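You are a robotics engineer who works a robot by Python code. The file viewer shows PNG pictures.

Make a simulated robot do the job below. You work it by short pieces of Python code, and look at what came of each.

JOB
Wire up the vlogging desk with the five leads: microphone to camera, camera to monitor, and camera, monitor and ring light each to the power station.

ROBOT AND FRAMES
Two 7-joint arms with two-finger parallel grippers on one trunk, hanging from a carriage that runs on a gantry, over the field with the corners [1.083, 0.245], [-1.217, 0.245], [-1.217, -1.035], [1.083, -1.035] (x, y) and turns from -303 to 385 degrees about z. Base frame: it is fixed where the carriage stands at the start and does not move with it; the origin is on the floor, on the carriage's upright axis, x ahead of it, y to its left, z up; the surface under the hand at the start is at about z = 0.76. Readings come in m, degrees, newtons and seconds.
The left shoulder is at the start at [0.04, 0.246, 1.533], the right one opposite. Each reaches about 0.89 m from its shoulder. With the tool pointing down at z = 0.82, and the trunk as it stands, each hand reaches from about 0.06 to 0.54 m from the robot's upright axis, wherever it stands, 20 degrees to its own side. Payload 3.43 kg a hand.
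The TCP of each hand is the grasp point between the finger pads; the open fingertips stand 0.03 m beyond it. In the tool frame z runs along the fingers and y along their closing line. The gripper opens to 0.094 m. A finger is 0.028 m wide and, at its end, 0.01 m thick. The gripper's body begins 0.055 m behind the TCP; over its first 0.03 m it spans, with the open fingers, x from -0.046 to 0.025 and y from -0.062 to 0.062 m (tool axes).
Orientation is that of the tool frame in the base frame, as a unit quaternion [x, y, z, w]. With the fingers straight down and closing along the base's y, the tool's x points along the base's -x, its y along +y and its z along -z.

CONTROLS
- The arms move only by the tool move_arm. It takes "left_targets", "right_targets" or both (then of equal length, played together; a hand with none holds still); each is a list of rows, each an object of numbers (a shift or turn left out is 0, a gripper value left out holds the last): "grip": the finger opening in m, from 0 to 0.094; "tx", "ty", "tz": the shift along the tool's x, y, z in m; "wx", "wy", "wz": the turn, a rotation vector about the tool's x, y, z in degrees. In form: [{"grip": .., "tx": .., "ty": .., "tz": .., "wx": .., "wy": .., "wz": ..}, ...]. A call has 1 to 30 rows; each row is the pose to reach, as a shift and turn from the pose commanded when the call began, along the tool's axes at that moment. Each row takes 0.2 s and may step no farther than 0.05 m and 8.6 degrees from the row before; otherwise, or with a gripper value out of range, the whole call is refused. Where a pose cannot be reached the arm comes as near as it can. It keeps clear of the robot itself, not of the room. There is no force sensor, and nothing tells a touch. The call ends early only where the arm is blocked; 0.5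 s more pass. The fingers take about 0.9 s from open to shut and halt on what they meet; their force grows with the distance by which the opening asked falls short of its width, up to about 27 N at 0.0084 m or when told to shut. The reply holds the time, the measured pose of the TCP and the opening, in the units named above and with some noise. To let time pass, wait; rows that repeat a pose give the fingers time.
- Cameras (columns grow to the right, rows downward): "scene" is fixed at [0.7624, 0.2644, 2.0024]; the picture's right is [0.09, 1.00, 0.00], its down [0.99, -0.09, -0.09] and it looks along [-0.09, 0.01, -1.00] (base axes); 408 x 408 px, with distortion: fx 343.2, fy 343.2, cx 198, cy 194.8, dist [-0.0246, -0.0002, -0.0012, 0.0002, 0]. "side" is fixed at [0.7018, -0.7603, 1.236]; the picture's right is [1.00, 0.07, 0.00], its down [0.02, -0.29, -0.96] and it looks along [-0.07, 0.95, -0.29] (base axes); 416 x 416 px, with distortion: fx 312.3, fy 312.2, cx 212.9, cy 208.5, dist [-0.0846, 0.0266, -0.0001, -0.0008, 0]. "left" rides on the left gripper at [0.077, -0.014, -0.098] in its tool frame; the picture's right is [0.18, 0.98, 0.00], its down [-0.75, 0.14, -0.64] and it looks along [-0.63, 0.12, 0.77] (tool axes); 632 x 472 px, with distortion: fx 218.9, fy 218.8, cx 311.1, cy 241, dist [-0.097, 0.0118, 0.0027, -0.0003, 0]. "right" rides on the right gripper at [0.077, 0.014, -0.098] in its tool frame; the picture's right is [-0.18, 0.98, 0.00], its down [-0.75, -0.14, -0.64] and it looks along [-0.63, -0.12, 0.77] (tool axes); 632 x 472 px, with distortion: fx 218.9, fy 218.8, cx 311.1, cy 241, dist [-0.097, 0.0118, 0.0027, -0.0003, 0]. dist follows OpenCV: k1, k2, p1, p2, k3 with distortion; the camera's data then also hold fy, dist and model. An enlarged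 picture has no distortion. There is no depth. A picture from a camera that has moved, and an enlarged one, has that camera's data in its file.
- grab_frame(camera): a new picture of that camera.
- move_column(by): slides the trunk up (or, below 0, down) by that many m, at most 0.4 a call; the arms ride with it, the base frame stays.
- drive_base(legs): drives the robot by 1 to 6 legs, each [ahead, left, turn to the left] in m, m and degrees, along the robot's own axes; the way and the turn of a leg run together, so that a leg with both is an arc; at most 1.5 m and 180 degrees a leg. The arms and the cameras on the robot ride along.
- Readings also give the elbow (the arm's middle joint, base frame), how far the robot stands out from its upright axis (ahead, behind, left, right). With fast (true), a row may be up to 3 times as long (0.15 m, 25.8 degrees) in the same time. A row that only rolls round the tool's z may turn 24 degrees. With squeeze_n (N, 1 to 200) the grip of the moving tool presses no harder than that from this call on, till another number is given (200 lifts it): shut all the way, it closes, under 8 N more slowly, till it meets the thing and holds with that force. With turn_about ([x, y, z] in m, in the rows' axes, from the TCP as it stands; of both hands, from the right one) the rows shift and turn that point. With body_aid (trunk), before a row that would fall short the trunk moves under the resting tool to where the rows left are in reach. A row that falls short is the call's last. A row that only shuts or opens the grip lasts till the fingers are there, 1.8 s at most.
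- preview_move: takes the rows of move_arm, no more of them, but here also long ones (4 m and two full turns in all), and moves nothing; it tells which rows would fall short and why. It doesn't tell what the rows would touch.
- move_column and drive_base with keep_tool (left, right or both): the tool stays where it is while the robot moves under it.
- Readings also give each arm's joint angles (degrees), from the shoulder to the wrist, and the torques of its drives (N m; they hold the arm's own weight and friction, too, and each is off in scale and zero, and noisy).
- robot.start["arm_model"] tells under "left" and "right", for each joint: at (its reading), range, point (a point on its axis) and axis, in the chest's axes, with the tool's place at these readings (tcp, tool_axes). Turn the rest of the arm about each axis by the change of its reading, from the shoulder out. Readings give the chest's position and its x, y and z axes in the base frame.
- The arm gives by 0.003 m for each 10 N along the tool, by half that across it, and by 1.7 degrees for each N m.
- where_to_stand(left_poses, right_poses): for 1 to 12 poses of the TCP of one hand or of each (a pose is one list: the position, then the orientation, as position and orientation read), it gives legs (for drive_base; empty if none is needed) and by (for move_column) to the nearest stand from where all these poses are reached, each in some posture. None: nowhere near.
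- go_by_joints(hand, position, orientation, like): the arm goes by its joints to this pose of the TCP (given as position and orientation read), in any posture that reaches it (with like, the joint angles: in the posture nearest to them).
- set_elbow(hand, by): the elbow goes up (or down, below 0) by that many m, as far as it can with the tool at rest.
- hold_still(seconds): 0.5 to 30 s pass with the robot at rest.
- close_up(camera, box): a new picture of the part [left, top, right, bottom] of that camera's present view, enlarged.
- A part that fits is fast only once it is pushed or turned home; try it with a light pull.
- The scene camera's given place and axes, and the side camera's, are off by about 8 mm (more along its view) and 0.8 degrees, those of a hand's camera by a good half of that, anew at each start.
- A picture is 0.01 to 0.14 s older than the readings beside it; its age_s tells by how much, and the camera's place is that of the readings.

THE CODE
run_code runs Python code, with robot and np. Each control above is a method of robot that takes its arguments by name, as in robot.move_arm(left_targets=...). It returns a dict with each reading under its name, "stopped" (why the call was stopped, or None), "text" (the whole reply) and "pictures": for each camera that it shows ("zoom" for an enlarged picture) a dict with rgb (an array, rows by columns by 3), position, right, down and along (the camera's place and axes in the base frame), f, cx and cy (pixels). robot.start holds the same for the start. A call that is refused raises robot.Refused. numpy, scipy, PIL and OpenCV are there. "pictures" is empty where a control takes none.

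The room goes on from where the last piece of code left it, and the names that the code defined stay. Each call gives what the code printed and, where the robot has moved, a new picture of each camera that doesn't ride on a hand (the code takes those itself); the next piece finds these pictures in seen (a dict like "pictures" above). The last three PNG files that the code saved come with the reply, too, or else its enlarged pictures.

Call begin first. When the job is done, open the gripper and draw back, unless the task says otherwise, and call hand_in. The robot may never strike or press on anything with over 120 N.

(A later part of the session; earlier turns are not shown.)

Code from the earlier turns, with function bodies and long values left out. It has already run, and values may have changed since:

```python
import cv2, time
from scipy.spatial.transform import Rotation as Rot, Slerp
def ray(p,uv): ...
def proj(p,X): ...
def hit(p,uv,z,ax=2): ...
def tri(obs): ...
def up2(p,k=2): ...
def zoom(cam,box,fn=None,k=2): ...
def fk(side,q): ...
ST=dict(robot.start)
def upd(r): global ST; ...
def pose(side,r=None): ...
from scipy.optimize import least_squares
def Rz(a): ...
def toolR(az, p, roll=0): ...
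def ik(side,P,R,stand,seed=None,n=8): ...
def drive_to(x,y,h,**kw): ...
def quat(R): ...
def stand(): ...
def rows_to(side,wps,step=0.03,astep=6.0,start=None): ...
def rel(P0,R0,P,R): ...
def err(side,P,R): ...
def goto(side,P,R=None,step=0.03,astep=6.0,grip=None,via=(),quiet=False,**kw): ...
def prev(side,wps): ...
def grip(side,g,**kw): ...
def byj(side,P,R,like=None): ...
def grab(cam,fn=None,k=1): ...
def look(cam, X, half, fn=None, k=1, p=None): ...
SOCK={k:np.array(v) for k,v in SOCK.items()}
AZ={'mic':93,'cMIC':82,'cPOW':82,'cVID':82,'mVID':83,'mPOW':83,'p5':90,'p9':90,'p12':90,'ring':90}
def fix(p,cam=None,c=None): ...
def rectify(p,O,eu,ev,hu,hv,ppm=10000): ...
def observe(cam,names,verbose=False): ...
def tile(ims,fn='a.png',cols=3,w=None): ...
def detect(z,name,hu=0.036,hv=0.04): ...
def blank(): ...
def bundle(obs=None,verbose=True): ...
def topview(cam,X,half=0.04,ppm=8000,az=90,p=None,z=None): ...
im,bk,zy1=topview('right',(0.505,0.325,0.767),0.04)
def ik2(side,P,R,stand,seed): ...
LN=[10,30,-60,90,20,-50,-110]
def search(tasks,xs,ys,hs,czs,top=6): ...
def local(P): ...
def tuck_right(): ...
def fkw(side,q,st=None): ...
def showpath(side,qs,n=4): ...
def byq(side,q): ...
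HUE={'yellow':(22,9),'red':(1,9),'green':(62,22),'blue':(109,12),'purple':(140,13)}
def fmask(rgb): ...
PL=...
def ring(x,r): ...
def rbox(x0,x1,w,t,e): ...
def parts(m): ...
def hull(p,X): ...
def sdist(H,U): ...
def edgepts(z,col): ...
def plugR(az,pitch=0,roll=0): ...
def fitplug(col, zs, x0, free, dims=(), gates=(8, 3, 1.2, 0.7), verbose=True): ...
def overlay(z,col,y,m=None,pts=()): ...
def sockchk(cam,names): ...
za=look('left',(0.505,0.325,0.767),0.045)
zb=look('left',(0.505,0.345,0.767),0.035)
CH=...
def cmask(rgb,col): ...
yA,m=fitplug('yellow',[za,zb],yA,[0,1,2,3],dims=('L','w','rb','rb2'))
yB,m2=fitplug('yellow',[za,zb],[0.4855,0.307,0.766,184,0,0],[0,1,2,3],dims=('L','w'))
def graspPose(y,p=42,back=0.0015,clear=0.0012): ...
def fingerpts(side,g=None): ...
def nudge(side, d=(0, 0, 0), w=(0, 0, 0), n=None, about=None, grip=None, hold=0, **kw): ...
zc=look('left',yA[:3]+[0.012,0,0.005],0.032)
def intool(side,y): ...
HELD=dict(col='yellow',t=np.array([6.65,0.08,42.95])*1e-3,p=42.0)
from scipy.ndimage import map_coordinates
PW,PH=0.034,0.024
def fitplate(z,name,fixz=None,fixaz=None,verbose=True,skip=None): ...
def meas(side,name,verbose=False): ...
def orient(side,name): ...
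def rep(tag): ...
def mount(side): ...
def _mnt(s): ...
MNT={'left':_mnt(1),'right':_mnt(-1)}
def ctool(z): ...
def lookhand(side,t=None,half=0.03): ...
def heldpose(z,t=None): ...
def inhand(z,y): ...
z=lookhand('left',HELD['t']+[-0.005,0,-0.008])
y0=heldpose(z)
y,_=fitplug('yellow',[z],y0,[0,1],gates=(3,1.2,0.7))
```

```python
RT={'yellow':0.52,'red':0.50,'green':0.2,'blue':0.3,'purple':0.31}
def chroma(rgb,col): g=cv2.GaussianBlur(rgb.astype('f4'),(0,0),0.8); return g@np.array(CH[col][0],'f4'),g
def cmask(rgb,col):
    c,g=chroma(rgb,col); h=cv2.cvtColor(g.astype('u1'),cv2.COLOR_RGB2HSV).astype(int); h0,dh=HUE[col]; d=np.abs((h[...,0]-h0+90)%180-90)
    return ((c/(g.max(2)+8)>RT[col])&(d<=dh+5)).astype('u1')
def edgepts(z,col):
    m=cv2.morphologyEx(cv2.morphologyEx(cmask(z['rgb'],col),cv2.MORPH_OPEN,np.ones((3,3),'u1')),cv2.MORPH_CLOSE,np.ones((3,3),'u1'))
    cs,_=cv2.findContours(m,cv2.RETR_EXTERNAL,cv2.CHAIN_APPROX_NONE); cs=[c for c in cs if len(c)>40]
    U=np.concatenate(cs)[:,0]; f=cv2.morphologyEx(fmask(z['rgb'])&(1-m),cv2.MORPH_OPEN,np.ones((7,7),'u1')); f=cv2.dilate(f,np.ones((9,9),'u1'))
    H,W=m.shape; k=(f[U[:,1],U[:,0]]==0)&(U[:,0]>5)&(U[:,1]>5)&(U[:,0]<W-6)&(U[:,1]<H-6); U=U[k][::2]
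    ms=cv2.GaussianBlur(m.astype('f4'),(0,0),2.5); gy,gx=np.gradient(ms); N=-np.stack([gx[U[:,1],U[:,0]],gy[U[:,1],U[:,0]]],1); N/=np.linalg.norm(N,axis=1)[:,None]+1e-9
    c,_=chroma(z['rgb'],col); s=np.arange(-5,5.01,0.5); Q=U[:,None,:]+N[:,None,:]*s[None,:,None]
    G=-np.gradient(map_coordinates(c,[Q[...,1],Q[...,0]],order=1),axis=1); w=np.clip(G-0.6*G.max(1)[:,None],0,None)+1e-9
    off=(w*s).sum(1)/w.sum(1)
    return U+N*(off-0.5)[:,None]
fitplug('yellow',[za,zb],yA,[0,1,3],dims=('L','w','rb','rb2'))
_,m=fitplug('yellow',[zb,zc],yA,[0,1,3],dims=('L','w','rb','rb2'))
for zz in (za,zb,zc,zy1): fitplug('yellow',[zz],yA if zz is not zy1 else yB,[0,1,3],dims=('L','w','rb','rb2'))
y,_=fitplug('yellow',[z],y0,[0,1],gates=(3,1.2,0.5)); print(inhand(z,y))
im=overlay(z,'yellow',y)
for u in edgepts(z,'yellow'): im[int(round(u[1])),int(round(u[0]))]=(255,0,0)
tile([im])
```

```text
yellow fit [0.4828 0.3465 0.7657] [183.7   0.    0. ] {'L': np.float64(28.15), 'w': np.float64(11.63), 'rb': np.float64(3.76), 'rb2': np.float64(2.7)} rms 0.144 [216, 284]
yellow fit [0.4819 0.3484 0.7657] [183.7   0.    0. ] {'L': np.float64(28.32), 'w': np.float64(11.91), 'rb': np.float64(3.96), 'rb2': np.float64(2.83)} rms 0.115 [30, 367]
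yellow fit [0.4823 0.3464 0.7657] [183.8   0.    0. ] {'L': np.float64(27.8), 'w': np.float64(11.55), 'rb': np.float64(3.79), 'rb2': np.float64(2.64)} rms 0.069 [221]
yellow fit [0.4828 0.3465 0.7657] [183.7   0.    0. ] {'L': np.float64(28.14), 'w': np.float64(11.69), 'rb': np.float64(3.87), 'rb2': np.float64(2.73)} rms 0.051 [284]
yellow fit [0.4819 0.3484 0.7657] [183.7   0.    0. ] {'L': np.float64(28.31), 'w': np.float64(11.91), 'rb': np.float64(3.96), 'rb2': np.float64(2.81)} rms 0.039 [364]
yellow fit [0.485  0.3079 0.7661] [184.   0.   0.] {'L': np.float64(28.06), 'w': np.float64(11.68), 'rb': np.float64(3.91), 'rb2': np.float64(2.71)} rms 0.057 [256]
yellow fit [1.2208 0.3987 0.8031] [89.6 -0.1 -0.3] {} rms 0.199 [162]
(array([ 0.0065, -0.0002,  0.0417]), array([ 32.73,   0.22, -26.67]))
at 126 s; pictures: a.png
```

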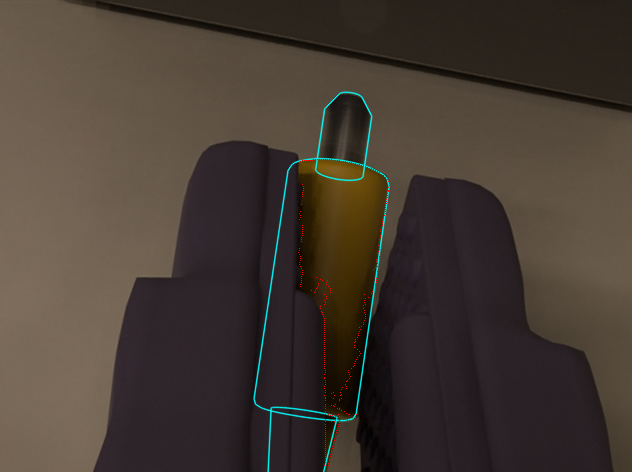

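```python
PL['yellow'].update(w=0.0119,t=0.0119,L=0.0282,rb=0.0039)
HELD['t']=np.array([0.0065,-0.0001,0.0417])
def meas(side,name,verbose=False,free=False):
    z=look(side,SOCK[name],0.028); x=fitplate(z,name,fixaz=None if free else AZ[name],verbose=verbose); y=heldpose(z)
    d=Rz(AZ[name]).T@(x[:3]-y[:3])*1000
    return np.array([-d[1],d[0],d[2]]),z,x,y   # socket from plug's front face: right, ahead, up (mm)
def step(side,name,right=0,ahead=0,up=0,**kw):
    return nudge(side,Rz(AZ[name])@np.array([ahead,-right,up])*1e-3,**kw)
def servo(side,name,dist,tol=0.2,n=4):
    for i in range(n):
        d,z,x,y=meas(side,name); print(' socket rel',d.round(2),'world',x[:3].round(4),'plug az,pitch,roll',y[3:].round(1))
        e=d-[0,dist,0]
        if (abs(e[0])<tol and abs(e[2])<tol*1.3 and abs(e[1])<0.6) or i==n-1: break
        step(side,name,*e)
    return d,z,x,y
d,z,x,y=servo('left','ring',16)
d,z,x,y=servo('left','ring',11)
tile([overlay(z,'yellow',y,pts=[x[:3]])]); print(ST['left_joint torques'])
```

```text
socket rel [-1.17 28.95 -0.88] world [1.2199 0.4277 0.8022] plug az,pitch,roll [89.6 -0.1 -0.3]
 socket rel [ 0.21 15.89 -0.21] world [1.2204 0.4273 0.8015] plug az,pitch,roll [89.7  0.  -0.3]
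 socket rel [ 0.07 16.11 -0.29] world [1.2204 0.4273 0.8016] plug az,pitch,roll [89.6 -0.  -0.3]
 socket rel [ 0.1  16.12 -0.27] world [1.2204 0.4273 0.8016] plug az,pitch,roll [89.6 -0.  -0.3]
 socket rel [ 0.09 16.11 -0.26] world [1.2204 0.4273 0.8016] plug az,pitch,roll [89.6 -0.  -0.3]
 socket rel [-0.5  11.09  0.44] world [1.2203 0.4278 0.8017] plug az,pitch,roll [89.7  0.  -0.1]
 socket rel [ 0.89 10.39 -0.49] world [1.2189 0.4283 0.8022] plug az,pitch,roll [89.8  0.  -0.2]
 socket rel [-1.11 11.11 -0.07] world [1.2191 0.4279 0.8027] plug az,pitch,roll [89.7  0.  -0.3]
[18.69, -7.32, 4.81, 5.35, 0.72, -0.36, 0.01]
at 131 s; pictures: scene, side, a.png
```

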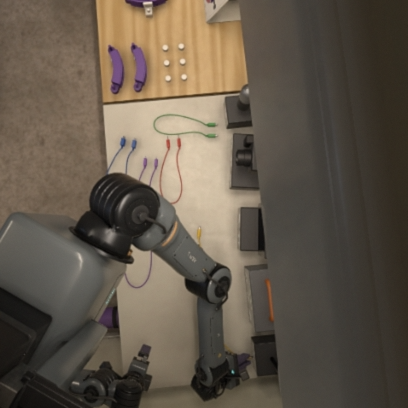

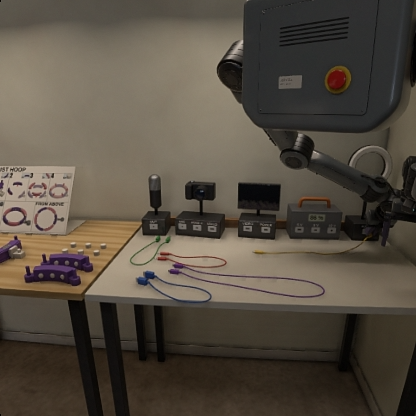

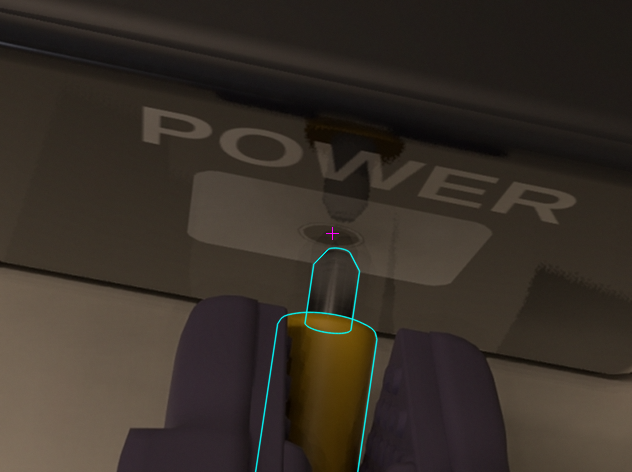

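```python
for i in range(2):
    upd(robot.hold_still(seconds=0.5)); print(meas('left','ring')[0].round(2),ST['chest position'],ST['left_joint angles'])
for i in range(5):
    d=meas('left','ring')[0]
    if abs(d[0])<0.25 and abs(d[2])<0.35: break
    step('left','ring',d[0]*0.5,0,d[2]*0.5,hold=2); print('cmd',(d*0.5).round(2),'->',meas('left','ring')[0].round(2),ST['chest position'],ST['left_joint angles'])
d,z,x,y=meas('left','ring'); tile([overlay(z,'yellow',y,pts=[x[:3]])])
```

```text
[-0.92 11.01 -0.01] [0.8855, -0.0304, 1.3641] [43.1, -7.3, -83.6, 50.1, -15.1, -79.4, -56.4]
[-0.92 11.02 -0.01] [0.8855, -0.0304, 1.3641] [43.1, -7.3, -83.6, 50.1, -15.1, -79.4, -56.4]
cmd [-0.47  5.51 -0.01] -> [ 0.21 10.84  0.07] [0.8854, -0.0303, 1.3641] [43.1, -7.1, -83.6, 50.5, -15.1, -79.5, -56.3]
at 139 s; pictures: scene, side, a.png
```

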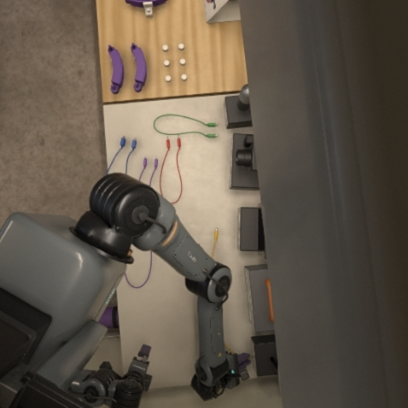

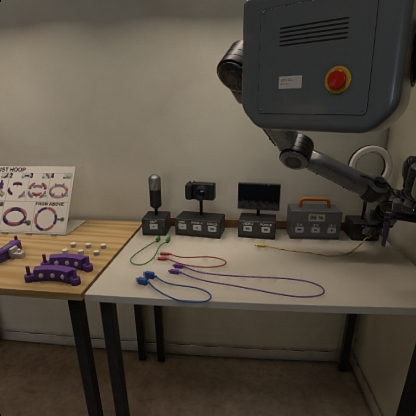

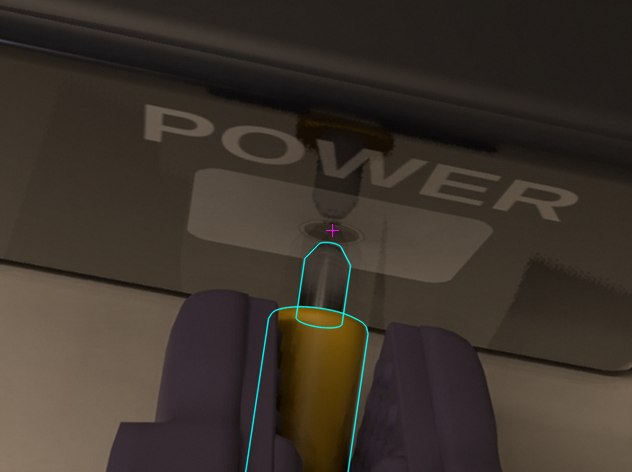

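```python
def jac(side):
    q=np.array(ST[side+'_joint angles']); p0=fkw(side,q)[0]; J=[]
    for i in range(7):
        dq=q.copy(); dq[i]+=0.1; J.append((fkw(side,dq)[0]-p0)/np.radians(0.1))
    return np.array(J)
def torq(side,n=4): return np.mean([upd(robot.hold_still(seconds=0.5))[side+'_joint torques'] for i in range(n)],0)
def force(side,t0,name,n=3):
    w=1/np.array([.4,.4,.25,.25,.05,.05,.05]); F=np.linalg.lstsq(jac(side)*w[:,None],(torq(side,n)-t0)*w,rcond=None)[0]; F=Rz(AZ[name]).T@F
    return np.array([-F[1],F[0],F[2]]).round(1)
def push(side,name,steps,t0,show=True):
    ims=[]
    for s in steps:
        step(side,name,0,s,0,n=max(1,int(abs(s)/1.5))); F=force(side,t0,name,2); d,z,x,y=meas(side,name)
        print('push',s,'rel',d.round(2),'socket',x[:3].round(4),'F right,ahead,up',F); ims.append(overlay(z,HELD['col'],y,pts=[x[:3]])[110:400,150:500])
    if show: tile(ims)
    return d,z,x,y
t0=torq('left')
d,z,x,y=push('left','ring',[3,2,2],t0)
```

```text
push 3 rel [-0.14  8.75 -0.02] socket [1.2203 0.4285 0.8017] F right,ahead,up [ 0.1  0.7 -1. ]
push 2 rel [-0.14  7.72 -4.4 ] socket [1.2199 0.4291 0.7977] F right,ahead,up [ 0.7  2.2 -0.6]
push 2 rel [-0.25  6.53  0.25] socket [1.2207 0.4287 0.8018] F right,ahead,up [ 1.8  3.8 -3.2]
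at 149 s; pictures: scene, side, a.png
```

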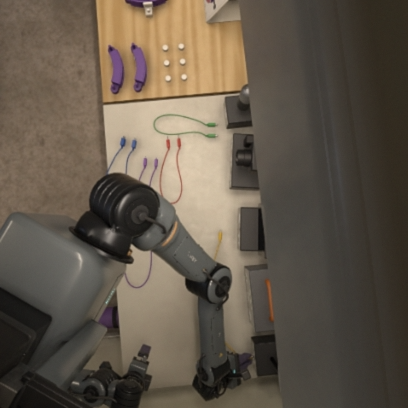

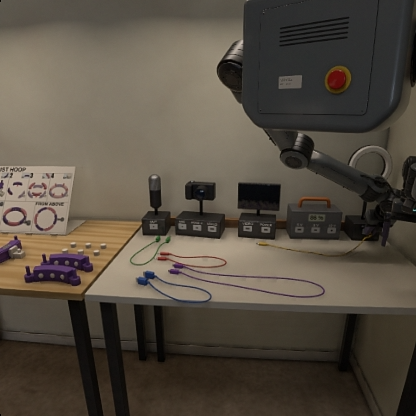

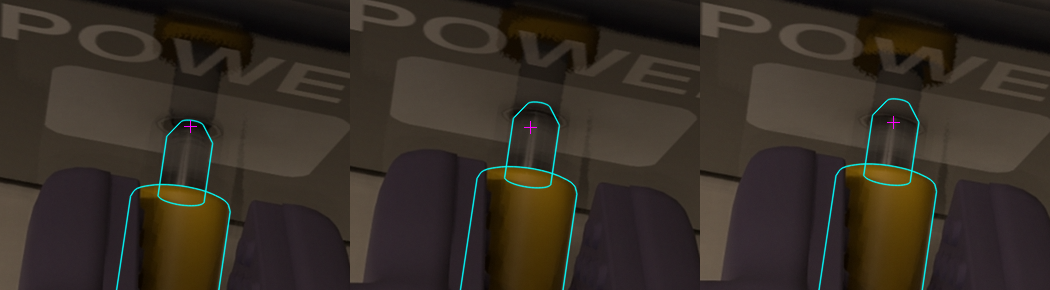

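```python
d,z,x,y=push('left','ring',[1.5,1.5,1.5],t0)
```

```text
push 1.5 rel [-0.21  5.63  0.26] socket [1.2195 0.4282 0.8024] F right,ahead,up [ 1.9  5.1 -1.5]
push 1.5 rel [-0.24  5.21  0.23] socket [1.2206 0.4281 0.8016] F right,ahead,up [ 2.3  6.1 -1.5]
push 1.5 rel [-0.27  4.72  0.27] socket [1.22   0.4273 0.8014] F right,ahead,up [ 2.9  7.4 -2. ]
at 153 s; pictures: scene, side, a.png
```

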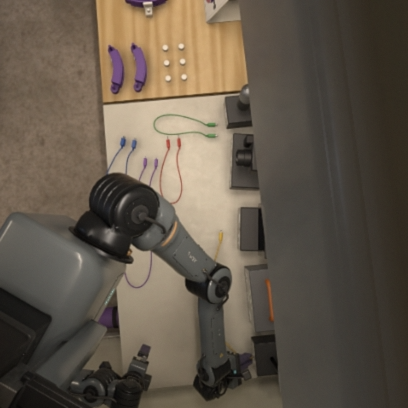

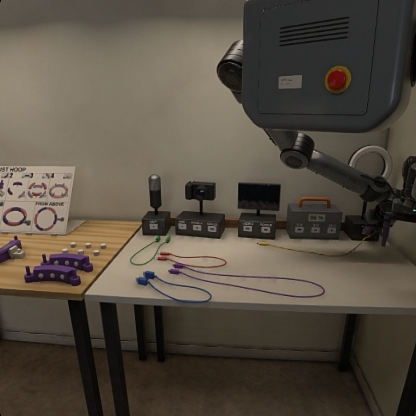

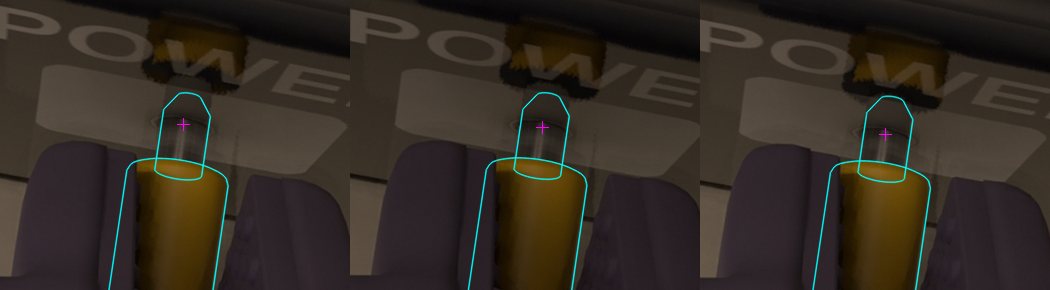

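```python
d,z,x,y=push('left','ring',[1.5,1.5,1.5],t0); print(y[3:],ST['chest position'])
```

```text
push 1.5 rel [-0.24  4.32  0.27] socket [1.2202 0.4272 0.802 ] F right,ahead,up [ 2.   8.8 -1.7]
push 1.5 rel [-0.27  3.86  0.11] socket [1.2194 0.4278 0.8014] F right,ahead,up [ 2.5 10.2 -1.9]
Traceback (most recent call last):
  File "code36", line 5, in meas
    z=look(side,SOCK[name],0.028); x=fitplate(z,name,fixaz=None if free else AZ[name],verbose=verbose); y=heldpose(z)
                                     ~~~~~~~~^^^^^^^^^^^^^^^^^^^^^^^^^^^^^^^^^^^^^^^^^^^^^^^^^^^^^^^^^
  File "code31", line 30, in fitplate
    sol=least_squares(rr,x/[1e-3,1e-3,1e-3,1],x_scale=1.0); x=sol.x*[1e-3,1e-3,1e-3,1]
  File "code31", line 29, in rr
    r,ex=res(w); c=max(rng*100,0.08); return np.r_[np.sign(r)*c*np.sqrt(np.log1p((r/c)**2)),ex]
         ~~~^^^
  File "code31", line 22, in res
    y=w*[1e-3,1e-3,1e-3,1]; eu,ev,n=axes(y); X=o+Dr*(((y[:3]-o)@n)/(Dr@n))[:,None]-y[:3]
                                                                    ~~^~
ValueError: matmul: Input operand 1 has a mismatch in its core dimension 0, with gufunc signature (n?,k),(k,m?)->(n?,m?) (size 3 is different from 0)
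at 158 s; pictures: scene, side, 541_zoom.png, 546_zoom.png, 551_zoom.png
```

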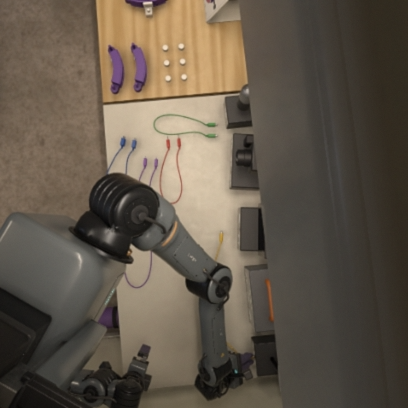

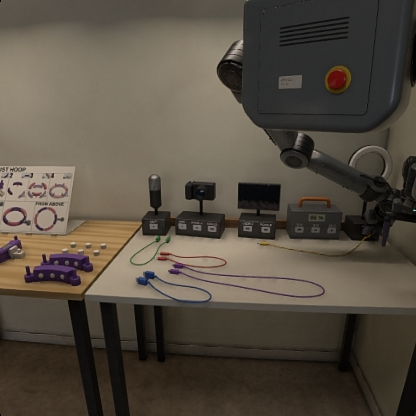

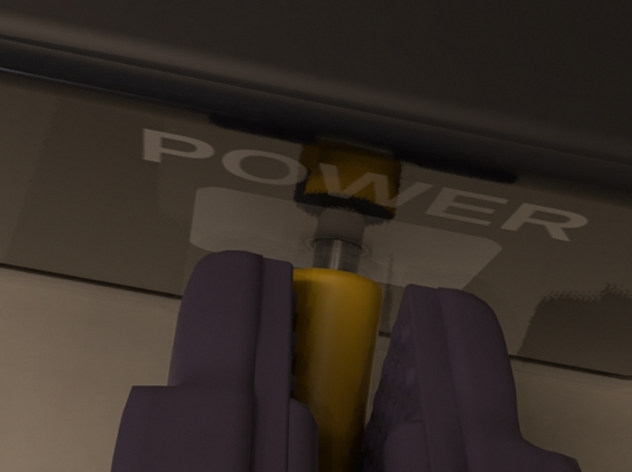

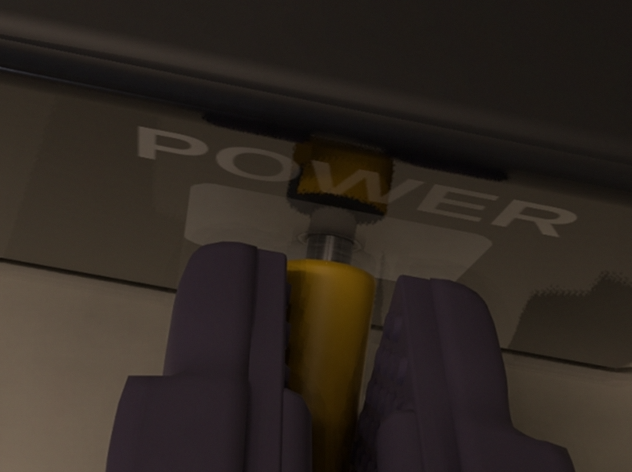

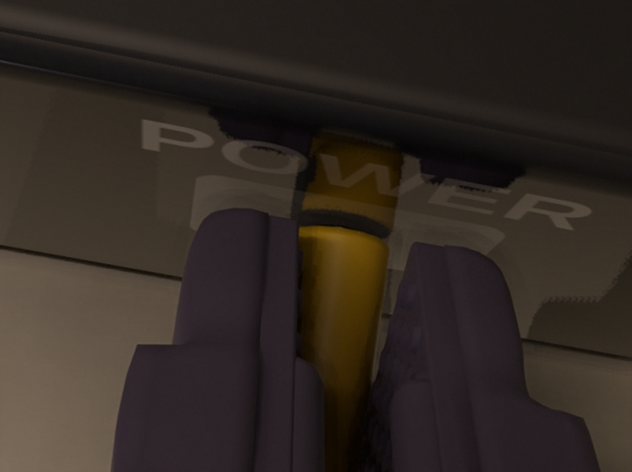

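```python
def peek(side,name,half=0.022):
    z=look(side,SOCK[name],half); y=heldpose(z); d=Rz(AZ[name]).T@(SOCK[name]-y[:3])*1000
    im=np.clip(z['rgb'].astype('f4')*max(1,70/np.median(z['rgb'])),0,255).astype('u1')
    return np.array([-d[1],d[0],d[2]]).round(1),im[90:400,130:500],y
ims=[]
for s in [0,1.5,1.5]:
    if s: step('left','ring',0,s,0)
    F=force('left',t0,'ring',2); d,im,y=peek('left','ring'); print(s,F,d,y[3:].round(1)); ims.append(im)
tile(ims)
```

```text
0 [ 2.   8.2 -2.5] [-0.4  0.1 -0.4] [89.7 -0.1 -0.2]
1.5 [ 1.7  8.6 -1.9] [-0.4 -0.4  0.3] [89.6 -0.2 -0.2]
1.5 [ 4.2 10.7 -2.9] [-1.  -1.1  0.5] [89.8 -0.2  0.1]
at 162 s; pictures: scene, side, a.png
```

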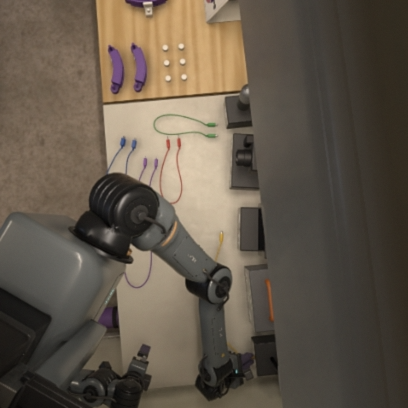

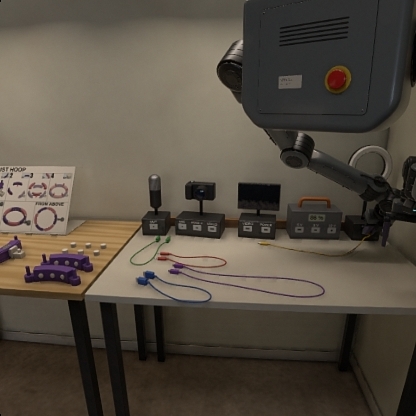

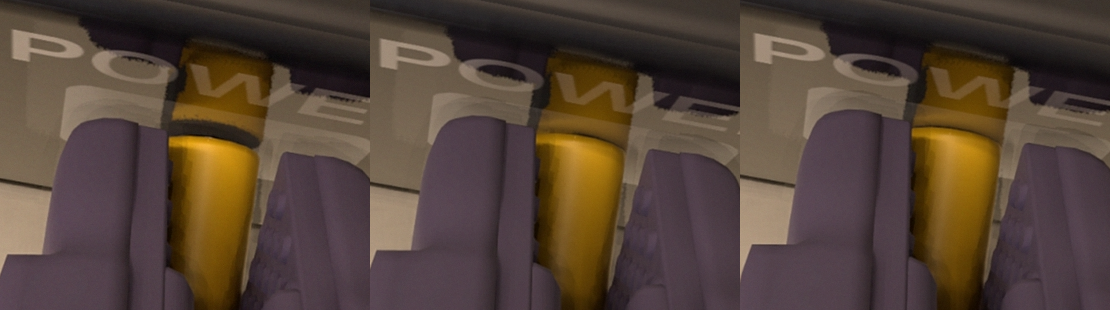

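```python
ims=[]
for s in [-7,-3]:
    step('left','ring',0,s,0,n=3); F=force('left',t0,'ring',2); d,im,y=peek('left','ring'); print(s,F,d); ims.append(im)
step('left','ring',0,3,0,n=2)
print('gap',grip('left',0.026))
step('left','ring',0,-15,15); d,im,y=peek('left','ring'); ims.append(im)
step('left','ring',0,-25,35)
tile(ims); look('left',SOCK['ring']+[0,-0.02,0],0.05,'b.png')
```

```text
-7 [-0.6  0.6  3.4] [-1.3  0.2  2. ]
-3 [-1.5 -3.9  2.2] [-0.6 -0.2  0.5]
gap 0.0257
at 169 s; pictures: scene, side, a.png, b.png
```

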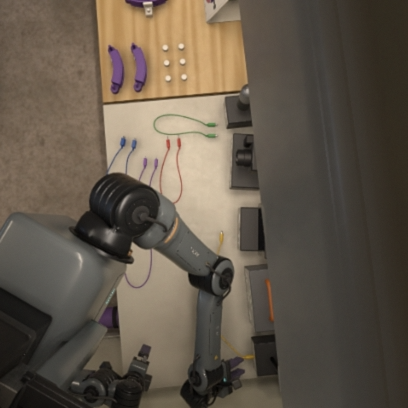

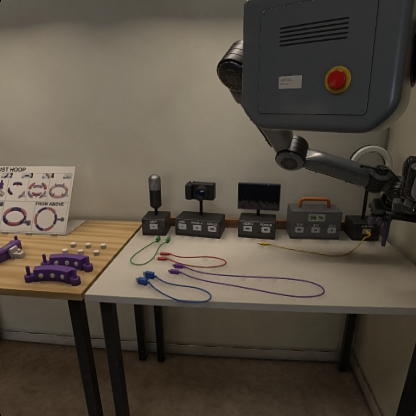

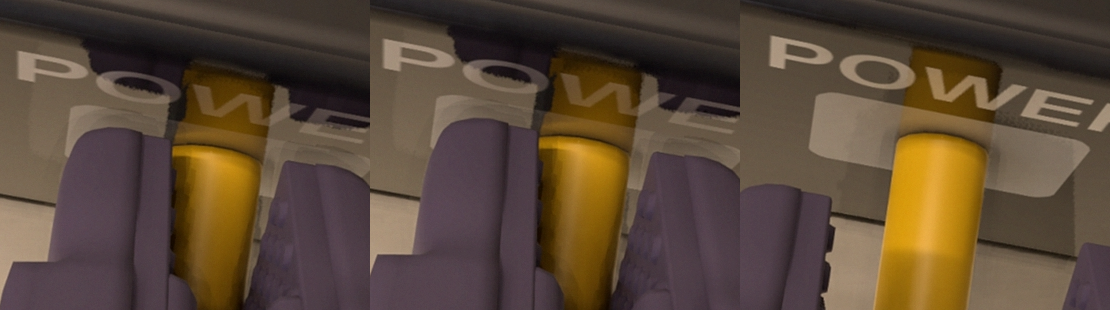

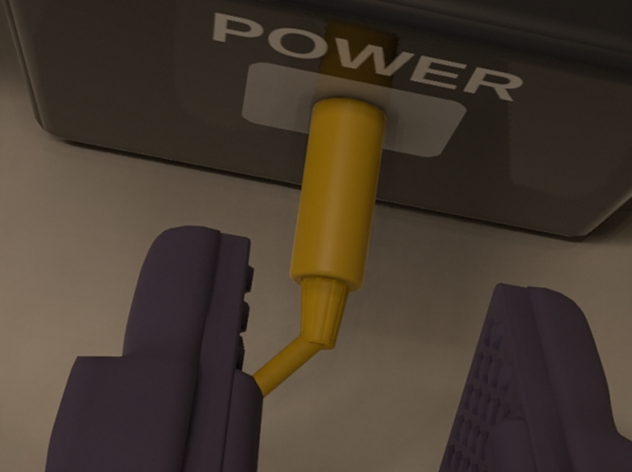

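```python
goto('left',(1.15,0.30,0.93),toolR(90,42))
goto('left',(0.93,0.28,0.90),toolR(120,35),grip=0.05)
p=grab('left','a.png'); S=grab('scene'); print(hit(S,(221,232),0.766))
search([('left',(0.89,0.32,0.793),toolR(175,42),[20,22,-54,65,25,-92,-69]),('left',(1.083,0.395,0.829),toolR(90,42),LN)],[0.85,0.93,1.0],[-0.25,-0.15,-0.05],[60,75,90,105],[1.364],5)
RN=[20,10,-70,80,0,-50,-130]
search([('right',(0.89,0.32,0.793),toolR(175,42),RN),('right',(1.083,0.395,0.829),toolR(90,42),RN)],[0.7,0.8,0.9],[-0.15,-0.05,0.05],[75,90,105],[1.364],3)
```

```text
left at [1.1496, 0.2993, 0.9316] err mm [-0.4 -0.7  1.6] deg [-0.3  0.2  0.2] gap 0.0257 q [33.8, 4.9, -75.8, 90.9, -21.1, -108.2, -55.6]
left at [1.0451, 0.2903, 0.9146] err mm [115.1  10.3  14.6] deg [  3.6   1.1 -16.3] gap 0.0495 q [28.8, 17.2, -80.3, 105.0, -3.1, -115.2, -56.0]
[0.7941 0.3443 0.766 ]
(20, (1.0, -0.25, 75, 1.364), [([36, 7, -47, 43, -14, -95, -36], [0.81, 0.07, 1.1]), ([41, 9, -71, 54, 0, -55, -98], [0.81, 0.08, 1.11])])
(18, (0.85, -0.25, 60, 1.364), [([39, 2, -40, 32, -9, -97, -32], [0.78, 0.1, 1.12]), ([46, 2, -69, 38, -2, -57, -88], [0.8, 0.12, 1.14])])
(15, (0.93, -0.25, 75, 1.364), [([45, -8, -50, 18, -1, -87, -43], [0.84, 0.07, 1.14]), ([49, -5, -78, 34, -7, -50, -86], [0.83, 0.09, 1.15])])
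(14, (1.0, -0.15, 90, 1.364), [([31, 0, -62, 53, -6, -101, -39], [0.78, 0.08, 1.08]), ([43, 0, -89, 60, -3, -60, -89], [0.79, 0.12, 1.12])])
(13, (0.93, -0.25, 60, 1.364), [([27, 14, -42, 54, 15, -102, -54], [0.77, 0.09, 1.08]), ([35, 16, -60, 60, 10, -62, -104], [0.78, 0.12, 1.1])])
(32, (0.8, -0.15, 75, 1.364), [([60, 10, -113, 53, -25, 25, -140], [1.15, 0.09, 1.18]), ([35, 29, -66, 75, -11, -36, -114], [1.23, -0.03, 1.12])])
(29, (0.7, -0.15, 75, 1.364), [([63, 18, -117, 52, -23, 34, -143], [1.1, 0.08, 1.2]), ([34, 34, -60, 70, -16, -26, -117], [1.16, -0.05, 1.13])])
(29, (0.7, -0.15, 90, 1.364), [([57, 41, -108, 71, -21, 24, -143], [1.15, 0.12, 1.21]), ([16, 51, -46, 84, -11, -28, -111], [1.2, -0.03, 1.15])])
at 172 s; pictures: scene, side, a.png
```

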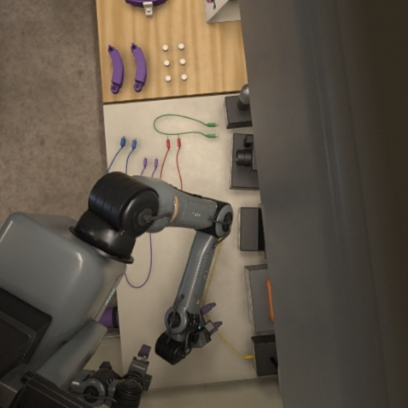

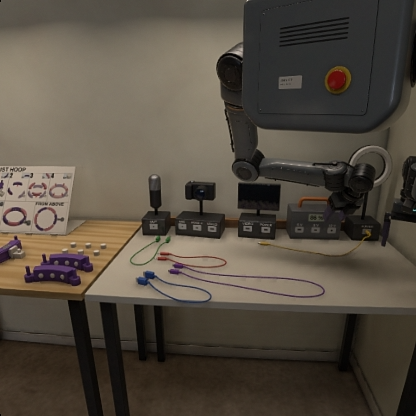

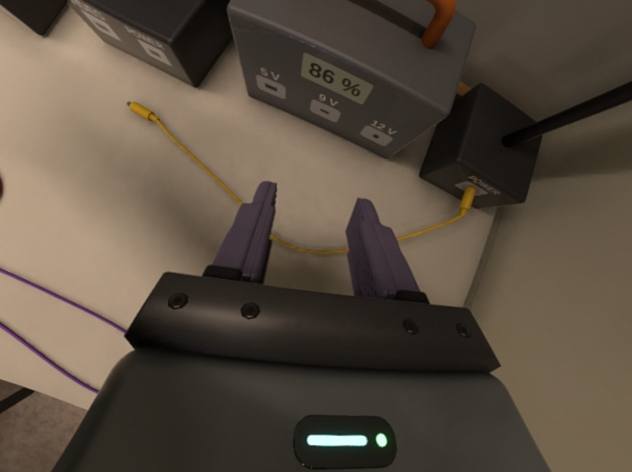

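```python
def drive_to(x,y,h,**kw):
    x0,y0,h0=ST['robot x, y, heading']
    d=Rz(-h0)@np.array([x-x0,y-y0,0]); legs=[]
    if np.linalg.norm(d)>0.003: legs.append([float(d[0]),float(d[1]),0.0])
    if abs(h-h0)>0.5: legs.append([0.0,0.0,float(h-h0)])
    r=upd(robot.drive_base(legs=legs,**kw)); print('base',r['robot x, y, heading'],'L',r['left_position'],r['left_elbow'],'R',r['right_position'],r['right_elbow']); return r
def findplugs(cam,col,zh=0.766,p=None):
    p=p or grab(cam); q=fix(p,cam); m=cmask(cv2.resize(p['rgb'],None,fx=1,fy=1),col)
    dt=cv2.distanceTransform(m,cv2.DIST_L2,5); out=[]
    for i in range(3):
        v,u=np.unravel_index(dt.argmax(),dt.shape); r=dt[v,u]
        if r<2: break
        out.append((hit(q,(u,v),zh).round(3),round(float(r),1))); cv2.circle(dt,(int(u),int(v)),int(r*5),0,-1)
    return out
drive_to(0.88,-0.24,66)
print(findplugs('left','yellow'))
goto('left',(0.87,0.31,0.86),toolR(160,42))
print(findplugs('left','yellow')); grab('left','a.png')
```

```text
base [0.8819, -0.2407, 66.4] L [0.9797, 0.1045, 0.9148] [0.6753, 0.0748, 1.077] R [1.1429, -0.0998, 0.92] [1.1222, -0.4579, 1.0629]
[(array([1.258, 0.456, 0.766]), 6.4), (array([0.805, 0.36 , 0.766]), 5.0)]
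left at [0.8699, 0.3107, 0.8609] err mm [-0.1  0.7  0.9] deg [-0.2  0.   0.1] gap 0.0495 q [29.9, 15.5, -52.6, 70.3, 6.8, -109.5, -56.2]
[(array([1.095, 0.78 , 0.766]), 9.4), (array([0.811, 0.36 , 0.766]), 5.4)]
at 176 s; pictures: scene, side, a.png
```

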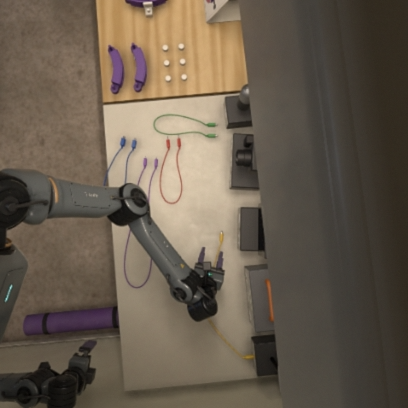

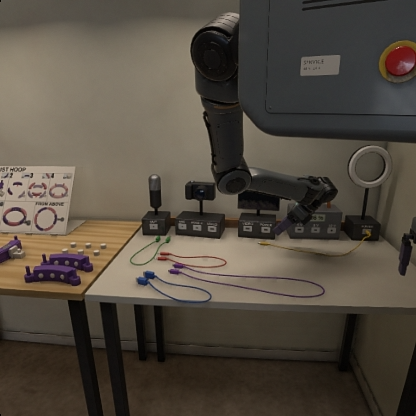

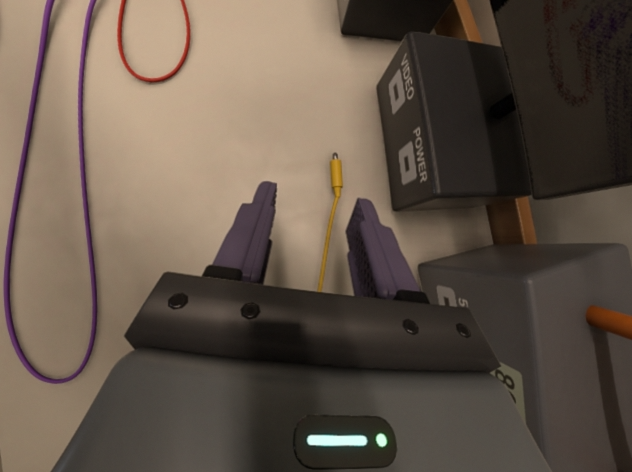

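```python
def initplug(side,col,C,az0,zh,half=0.04):
    # rough pose from the thickest blob near C; az0 settles front from back
    C=np.array([C[0],C[1],zh]); im,back,z=topview(side,C,half,ppm=4000); m=cmask(im,col)
    k=int(PL[col]['t']*4000*0.72)|1; mo=cv2.morphologyEx(m,cv2.MORPH_OPEN,cv2.getStructuringElement(cv2.MORPH_ELLIPSE,(k,k)))
    n,lab,st,ce=cv2.connectedComponentsWithStats(mo); c=np.array(im.shape[1::-1])/2
    i=1+int(np.argmin([np.linalg.norm(ce[j]-c) for j in range(1,n)])); v,u=np.nonzero(lab==i)
    (cu,cv_),(a,b),an=cv2.minAreaRect(np.stack([u,v],1).astype('f4')); an=an if a>=b else an+90; az=-an
    az=az0+((az-az0+90)%180-90); X=back(cu,cv_)+Rz(az)[:,0]*0.014
    return np.r_[X,az,0,0]
def seeplug(side,col,y,free=(0,1,3),gates=(4,1.5,0.6),verbose=True,dims=()):
    z=look(side,y[:3]-Rz(y[3])[:,0]*0.011,0.032); y2,m=fitplug(col,[z],y,free,gates=gates,verbose=verbose,dims=dims); return y2,z
def approach(side,col,y,p=42,gap=None,roll=0,back=0.0015,clear=0.0012):
    global ZEST
    gap=gap or PL[col]['w']+0.014
    Pg,Rg=graspPose(y,p,back,clear); goto(side,Pg+[0,0,0.035],Rg,grip=gap,step=0.02,quiet=True)
    y,z=seeplug(side,col,y); zs=[]; zc=0
    for h in (0.014,0.006,0.002,0.0):
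        Pg,Rg=graspPose(y,p,back,clear); P,R=ctool(z); zs+=[P[2]-zc,pose(side)[0][2]-zc]
        d=Pg+[0,0,h]-P; d[2]=Pg[2]+h-(np.mean(zs)+zc); w=np.degrees(Rot.from_matrix(Rg@R.T).as_rotvec())*(1 if h>0.01 else 0)
        if h<0.01: d[:2]*=0.7
        nudge(side,d,w); zc+=d[2]; y,z=seeplug(side,col,y,verbose=False,gates=(3,1.2,0.5))
    zs+=[ctool(z)[0][2]-zc,pose(side)[0][2]-zc]; ZEST=np.mean(zs)+zc
    HELD.update(col=col,p=p); print('plug',y.round(4),'from tool (ahead,left,up)',inhand(z,y)[1],'tcp z',round(ZEST,4),'sd',round(np.std(zs),4),ST[side+'_joint angles'])
    return y,z
def close_on(side,col,y):
    g=grip(side,0.0); z=lookhand(side,np.array([0.002,0,0.035])); P,R=ctool(z)
    HELD['t']=np.zeros(3); y0=heldpose(z); y0[:2]=y[:2]; y0[2]=P[2]-(ZEST-y[2])
    y2,_=fitplug(col,[z],y0,[0,1],gates=(3,1.2,0.5)); HELD['t'],v=inhand(z,y2); print('gap',g,'held',v); return overlay(z,col,y2)
def recheck(side):
    z=lookhand(side,HELD['t']+[-0.005,0,-0.008]); y2,_=fitplug(HELD['col'],[z],heldpose(z),[0,1],gates=(2,1,0.5),verbose=False)
    print('held now',inhand(z,y2)[1],'gap',ST[side+'_finger_gap']); return overlay(z,HELD['col'],heldpose(z))
y=initplug('left','yellow',(0.808,0.36),170,0.766); print(y)
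y,z=seeplug('left','yellow',y)
Pg,Rg=graspPose(y); prev('left',[(Pg+[0,0,0.03],Rg),(Pg,Rg)])
y,z=approach('left','yellow',y)
tile([overlay(z,'yellow',y),grab('left')['rgb']])
```

```text
[  0.789    0.3643   0.766  171.2538   0.       0.    ]
yellow fit [0.7952 0.3633 0.766 ] [171.2   0.    0. ] {} rms 0.128 [249]
preview: every row is in reach
yellow fit [0.7956 0.3629 0.766 ] [171.3   0.    0. ] {} rms 0.115 [320]
plug [  0.7943   0.3626   0.766  171.3779   0.       0.    ] from tool (ahead,left,up) [ 32.68   0.19 -27.56] tcp z 0.7929 sd 0.0007 [35.0, 7.9, -45.2, 40.6, 7.4, -94.4, -53.4]
at 180 s; pictures: scene, side, a.png
```

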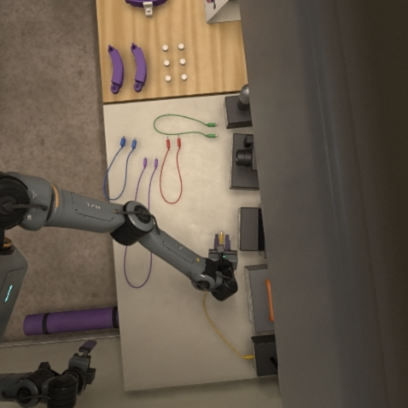

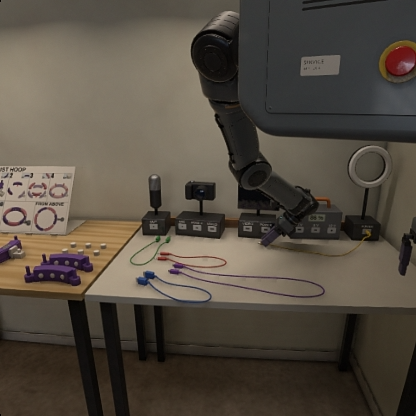

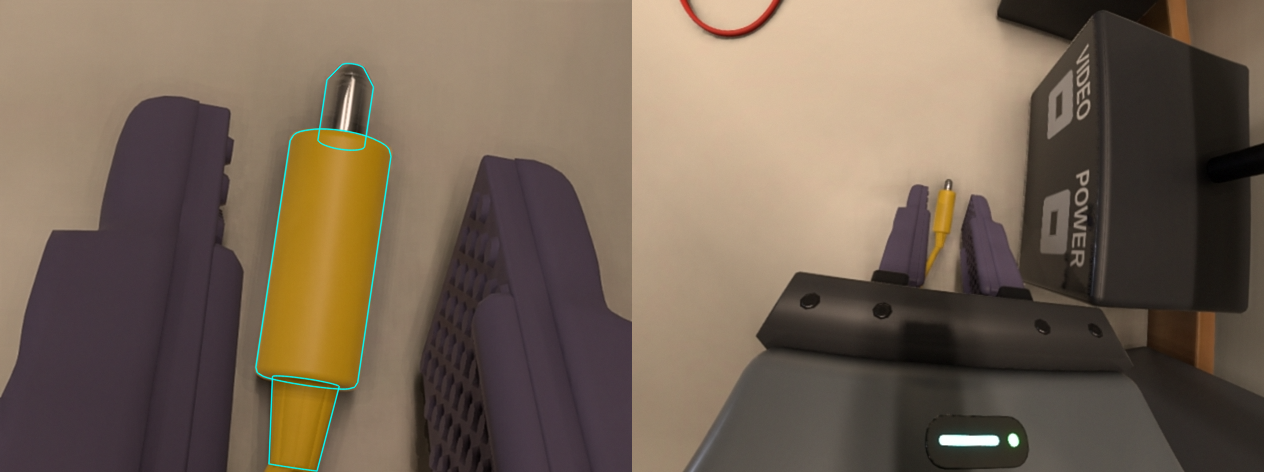

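```python
def before(name,dist,up=0.0):
    R=toolR(AZ[name],HELD['p']); return SOCK[name]-Rz(AZ[name])[:,0]*dist+[0,0,up]-R@HELD['t'],R
def learn(side,name,n=1):
    z=look(side,SOCK[name],0.032); x=fitplate(z,name); return x
def servo(side,name,dist,n=6,tol=0.3):
    for i in range(n):
        d,z,x,y=meas(side,name); e=d-[0,dist,0]; print(' rel',d.round(2),'world',x[:3].round(4),'plug',y[3:].round(1))
        if (abs(e[0])<tol and abs(e[2])<tol*1.4 and abs(e[1])<0.8) or i==n-1: break
        step(side,name,*np.where(abs(e)>2,e,e*0.55),hold=3)
    return d,z,x,y
def lineup(side,name):
    xs=[]
    goto(side,*before(name,0.05,0.004),step=0.02,quiet=True); xs.append(learn(side,name)); SOCK[name][:2]=xs[0][:2]
    goto(side,*before(name,0.035),step=0.02,quiet=True); xs.append(learn(side,name))
    x=np.mean(xs,0); SOCK[name][:2]=x[:2]; AZ[name]=x[3]
    z=lookhand(side); w=np.degrees(Rot.from_matrix(toolR(AZ[name],HELD['p'])@ctool(z)[1].T).as_rotvec())
    if np.abs(w).max()>0.4: nudge(side,w=w,about=heldpose(z)[:3])
    im=recheck(side); Lt=PL[HELD['col']]['Lt']*1000
    servo(side,name,Lt+9,n=2); d,z,x,y=servo(side,name,Lt+2.5)
    tile([im,overlay(z,HELD['col'],y,pts=[x[:3]])])
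close_on('left','yellow',y)
nudge('left',(0,-0.01,0.04))
goto('left',(0.93,0.31,0.86),toolR(140,42),step=0.02,astep=5,quiet=True)
goto('left',(1.06,0.32,0.85),toolR(90,42),step=0.02,astep=5)
lineup('left','p12')
```

```text
yellow fit [0.7947 0.3629 0.7669] [171.5  -0.2  -0. ] {} rms 0.088 [189]
gap 0.0111 held [ 32.39   0.04 -26.73]
left at [1.0624, 0.3179, 0.8514] err mm [ 2.4 -2.1  1.4] deg [0.2 0.3 0. ] gap 0.0111 q [43.3, 12.0, -79.2, 68.1, -9.2, -72.4, -75.0]
p12 plate [1.0803 0.4305 0.802 ] az 90.1 n 80 med 0.008
p12 plate [1.0813 0.4293 0.8014] az 90.0 n 80 med 0.009
held now [ 32.34   0.47 -26.73] gap 0.0111
 rel [ 2.27 34.36  0.73] world [1.0817 0.4296 0.8019] plug [90.3 -0.1  0.3]
 rel [ 0.38 18.28 -0.3 ] world [1.0807 0.4297 0.8035] plug [90.2 -0.2  0.3]
 rel [ 0.38 18.28 -0.29] world [1.0807 0.4297 0.8035] plug [90.2 -0.2  0.3]
Traceback (most recent call last):
  File "code36", line 5, in meas
    z=look(side,SOCK[name],0.028); x=fitplate(z,name,fixaz=None if free else AZ[name],verbose=verbose); y=heldpose(z)
                                     ~~~~~~~~^^^^^^^^^^^^^^^^^^^^^^^^^^^^^^^^^^^^^^^^^^^^^^^^^^^^^^^^^
  File "code31", line 30, in fitplate
    sol=least_squares(rr,x/[1e-3,1e-3,1e-3,1],x_scale=1.0); x=sol.x*[1e-3,1e-3,1e-3,1]
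  File "code31", line 29, in rr
    r,ex=res(w); c=max(rng*100,0.08); return np.r_[np.sign(r)*c*np.sqrt(np.log1p((r/c)**2)),ex]
         ~~~^^^
  File "code31", line 22, in res
    y=w*[1e-3,1e-3,1e-3,1]; eu,ev,n=axes(y); X=o+Dr*(((y[:3]-o)@n)/(Dr@n))[:,None]-y[:3]
                                                                    ~~^~
ValueError: matmul: Input operand 1 has a mismatch in its core dimension 0, with gufunc signature (n?,k),(k,m?)->(n?,m?) (size 3 is different from 0)
at 191 s; pictures: scene, side, 641_zoom.png, 643_zoom.png, 646_zoom.png
```

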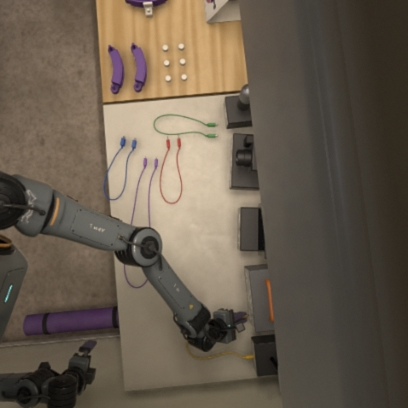

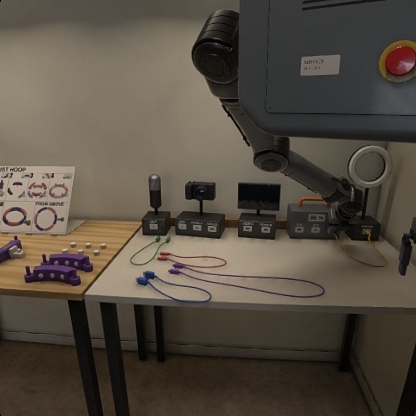

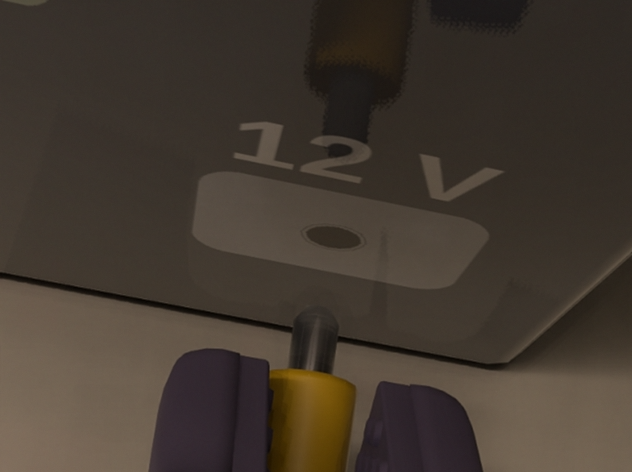

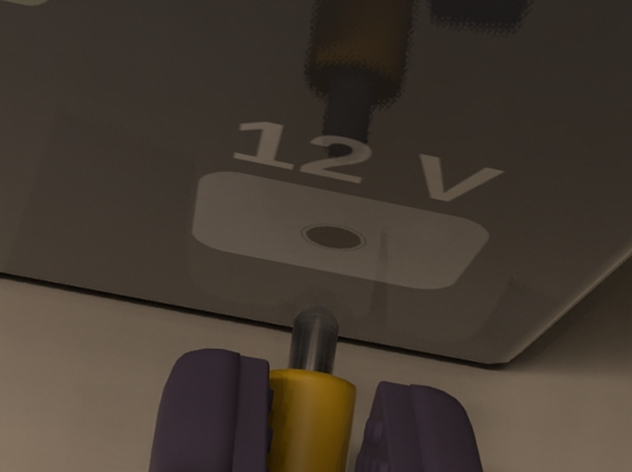

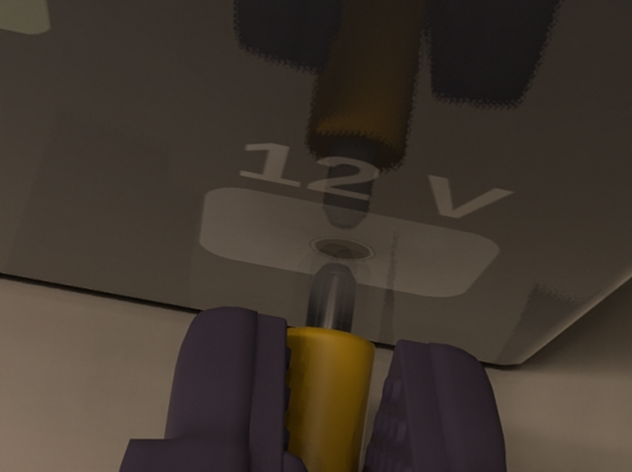

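```python
def fitplate(z,name,fixaz=None,verbose=True):
    p=fix(z); g=cv2.GaussianBlur(z['rgb'].astype('f4').mean(2),(0,0),1.0); x=np.r_[SOCK[name],AZ[name]]
    d,_=detect(z,name)
    if d is not None: x[:3]=hit(p,d[0],SOCK[name][2])
    uv=np.array([(s,sg*PH/2,0,sg) for sg in(-1,1) for s in np.linspace(-PW/2+.004,PW/2-.004,24)]+[(sg*PW/2,s,sg,0) for sg in(-1,1) for s in np.linspace(-PH/2+.004,PH/2-.004,20)])
    def axes(x): a=np.radians(x[3]); return np.array([np.sin(a),-np.cos(a),0]),np.array([0,0,1.]),np.array([np.cos(a),np.sin(a),0])
    o=p['position']
    for rng in (0.003,0.0015,0.0008):
        eu,ev,n=axes(x); s=np.linspace(-rng,rng,61); E=[];K=[]; vd=(x[:3]-o)/np.linalg.norm(x[:3]-o); fs=min(1/max(abs(vd@n),0.2),2.5)
        for k,(u,v,du,dv) in enumerate(uv):
            q=proj(p,x[:3]+np.outer(u+du*s,eu)+np.outer(v+dv*s*fs,ev))
            if q.min()<2 or q[:,0].max()>g.shape[1]-3 or q[:,1].max()>g.shape[0]-3: continue
            I=map_coordinates(g,[q[:,1],q[:,0]],order=1); G=-np.gradient(I); i=int(G.argmax()); hi=I[max(i-15,0):i+1].max(); lo=I[i:i+15].min()
            if hi<lo*1.1 or i<4 or i>56: continue
            w=np.clip(G[max(i-10,0):i+11]-0.4*G[i],0,None); j=(w*np.arange(61)[max(i-10,0):i+11]).sum()/w.sum()
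            E.append([np.interp(j,np.arange(61),q[:,0]),np.interp(j,np.arange(61),q[:,1])]);K.append(k)
        if len(E)<10: print('plate not found'); return np.r_[SOCK[name],AZ[name]]
        Dr=np.array([ray(p,e)[1] for e in E]); U=uv[K]
        def res(w):
            y=w*[1e-3,1e-3,1e-3,1]; eu,ev,n=axes(y); X=o+Dr*(((y[:3]-o)@n)/(Dr@n))[:,None]-y[:3]
            return ((X@eu-U[:,0])*U[:,2]+(X@ev-U[:,1])*U[:,3]*abs(Dr@n))*1000,[(y[2]-SOCK[name][2])*100]+([(y[3]-fixaz)*1] if fixaz is not None else [])
        def rr(w):
            r,ex=res(w); c=max(rng*70,0.06); return np.r_[np.sign(r)*c*np.sqrt(np.log1p((r/c)**2)),ex]
        sol=least_squares(rr,x/[1e-3,1e-3,1e-3,1],x_scale=1.0); x=sol.x*[1e-3,1e-3,1e-3,1]
    r=res(sol.x)[0]; ng=int((abs(r)<0.1).sum())
    if verbose or ng<45: print(name,'plate',x[:3].round(4),'az',round(x[3],1),'n',ng,'med',round(float(np.median(abs(r))),3))
    return x
d,z,x,y=servo('left','p12',11.5); t0=torq('left')
d,z,x,y=push('left','p12',[3,2,2,2],t0)
```

```text
rel [ 0.19 11.45  0.19] world [1.0819 0.4292 0.8014] plug [90.2 -0.1  0.2]
push 3 rel [-0.27  8.95  0.59] socket [1.0811 0.4296 0.8018] F right,ahead,up [-0.   0.5  0.9]
push 2 rel [-0.26  7.69  0.73] socket [1.0818 0.4307 0.8017] F right,ahead,up [ 0.7  1.9 -0.5]
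push 2 rel [-0.28  6.35  0.89] socket [1.0802 0.4297 0.8014] F right,ahead,up [ 1.4  3.6 -1.1]
push 2 rel [-0.32  5.37  0.61] socket [1.0815 0.4307 0.8013] F right,ahead,up [ 1.8  5.5 -2.1]
at 199 s; pictures: scene, side, a.png
```

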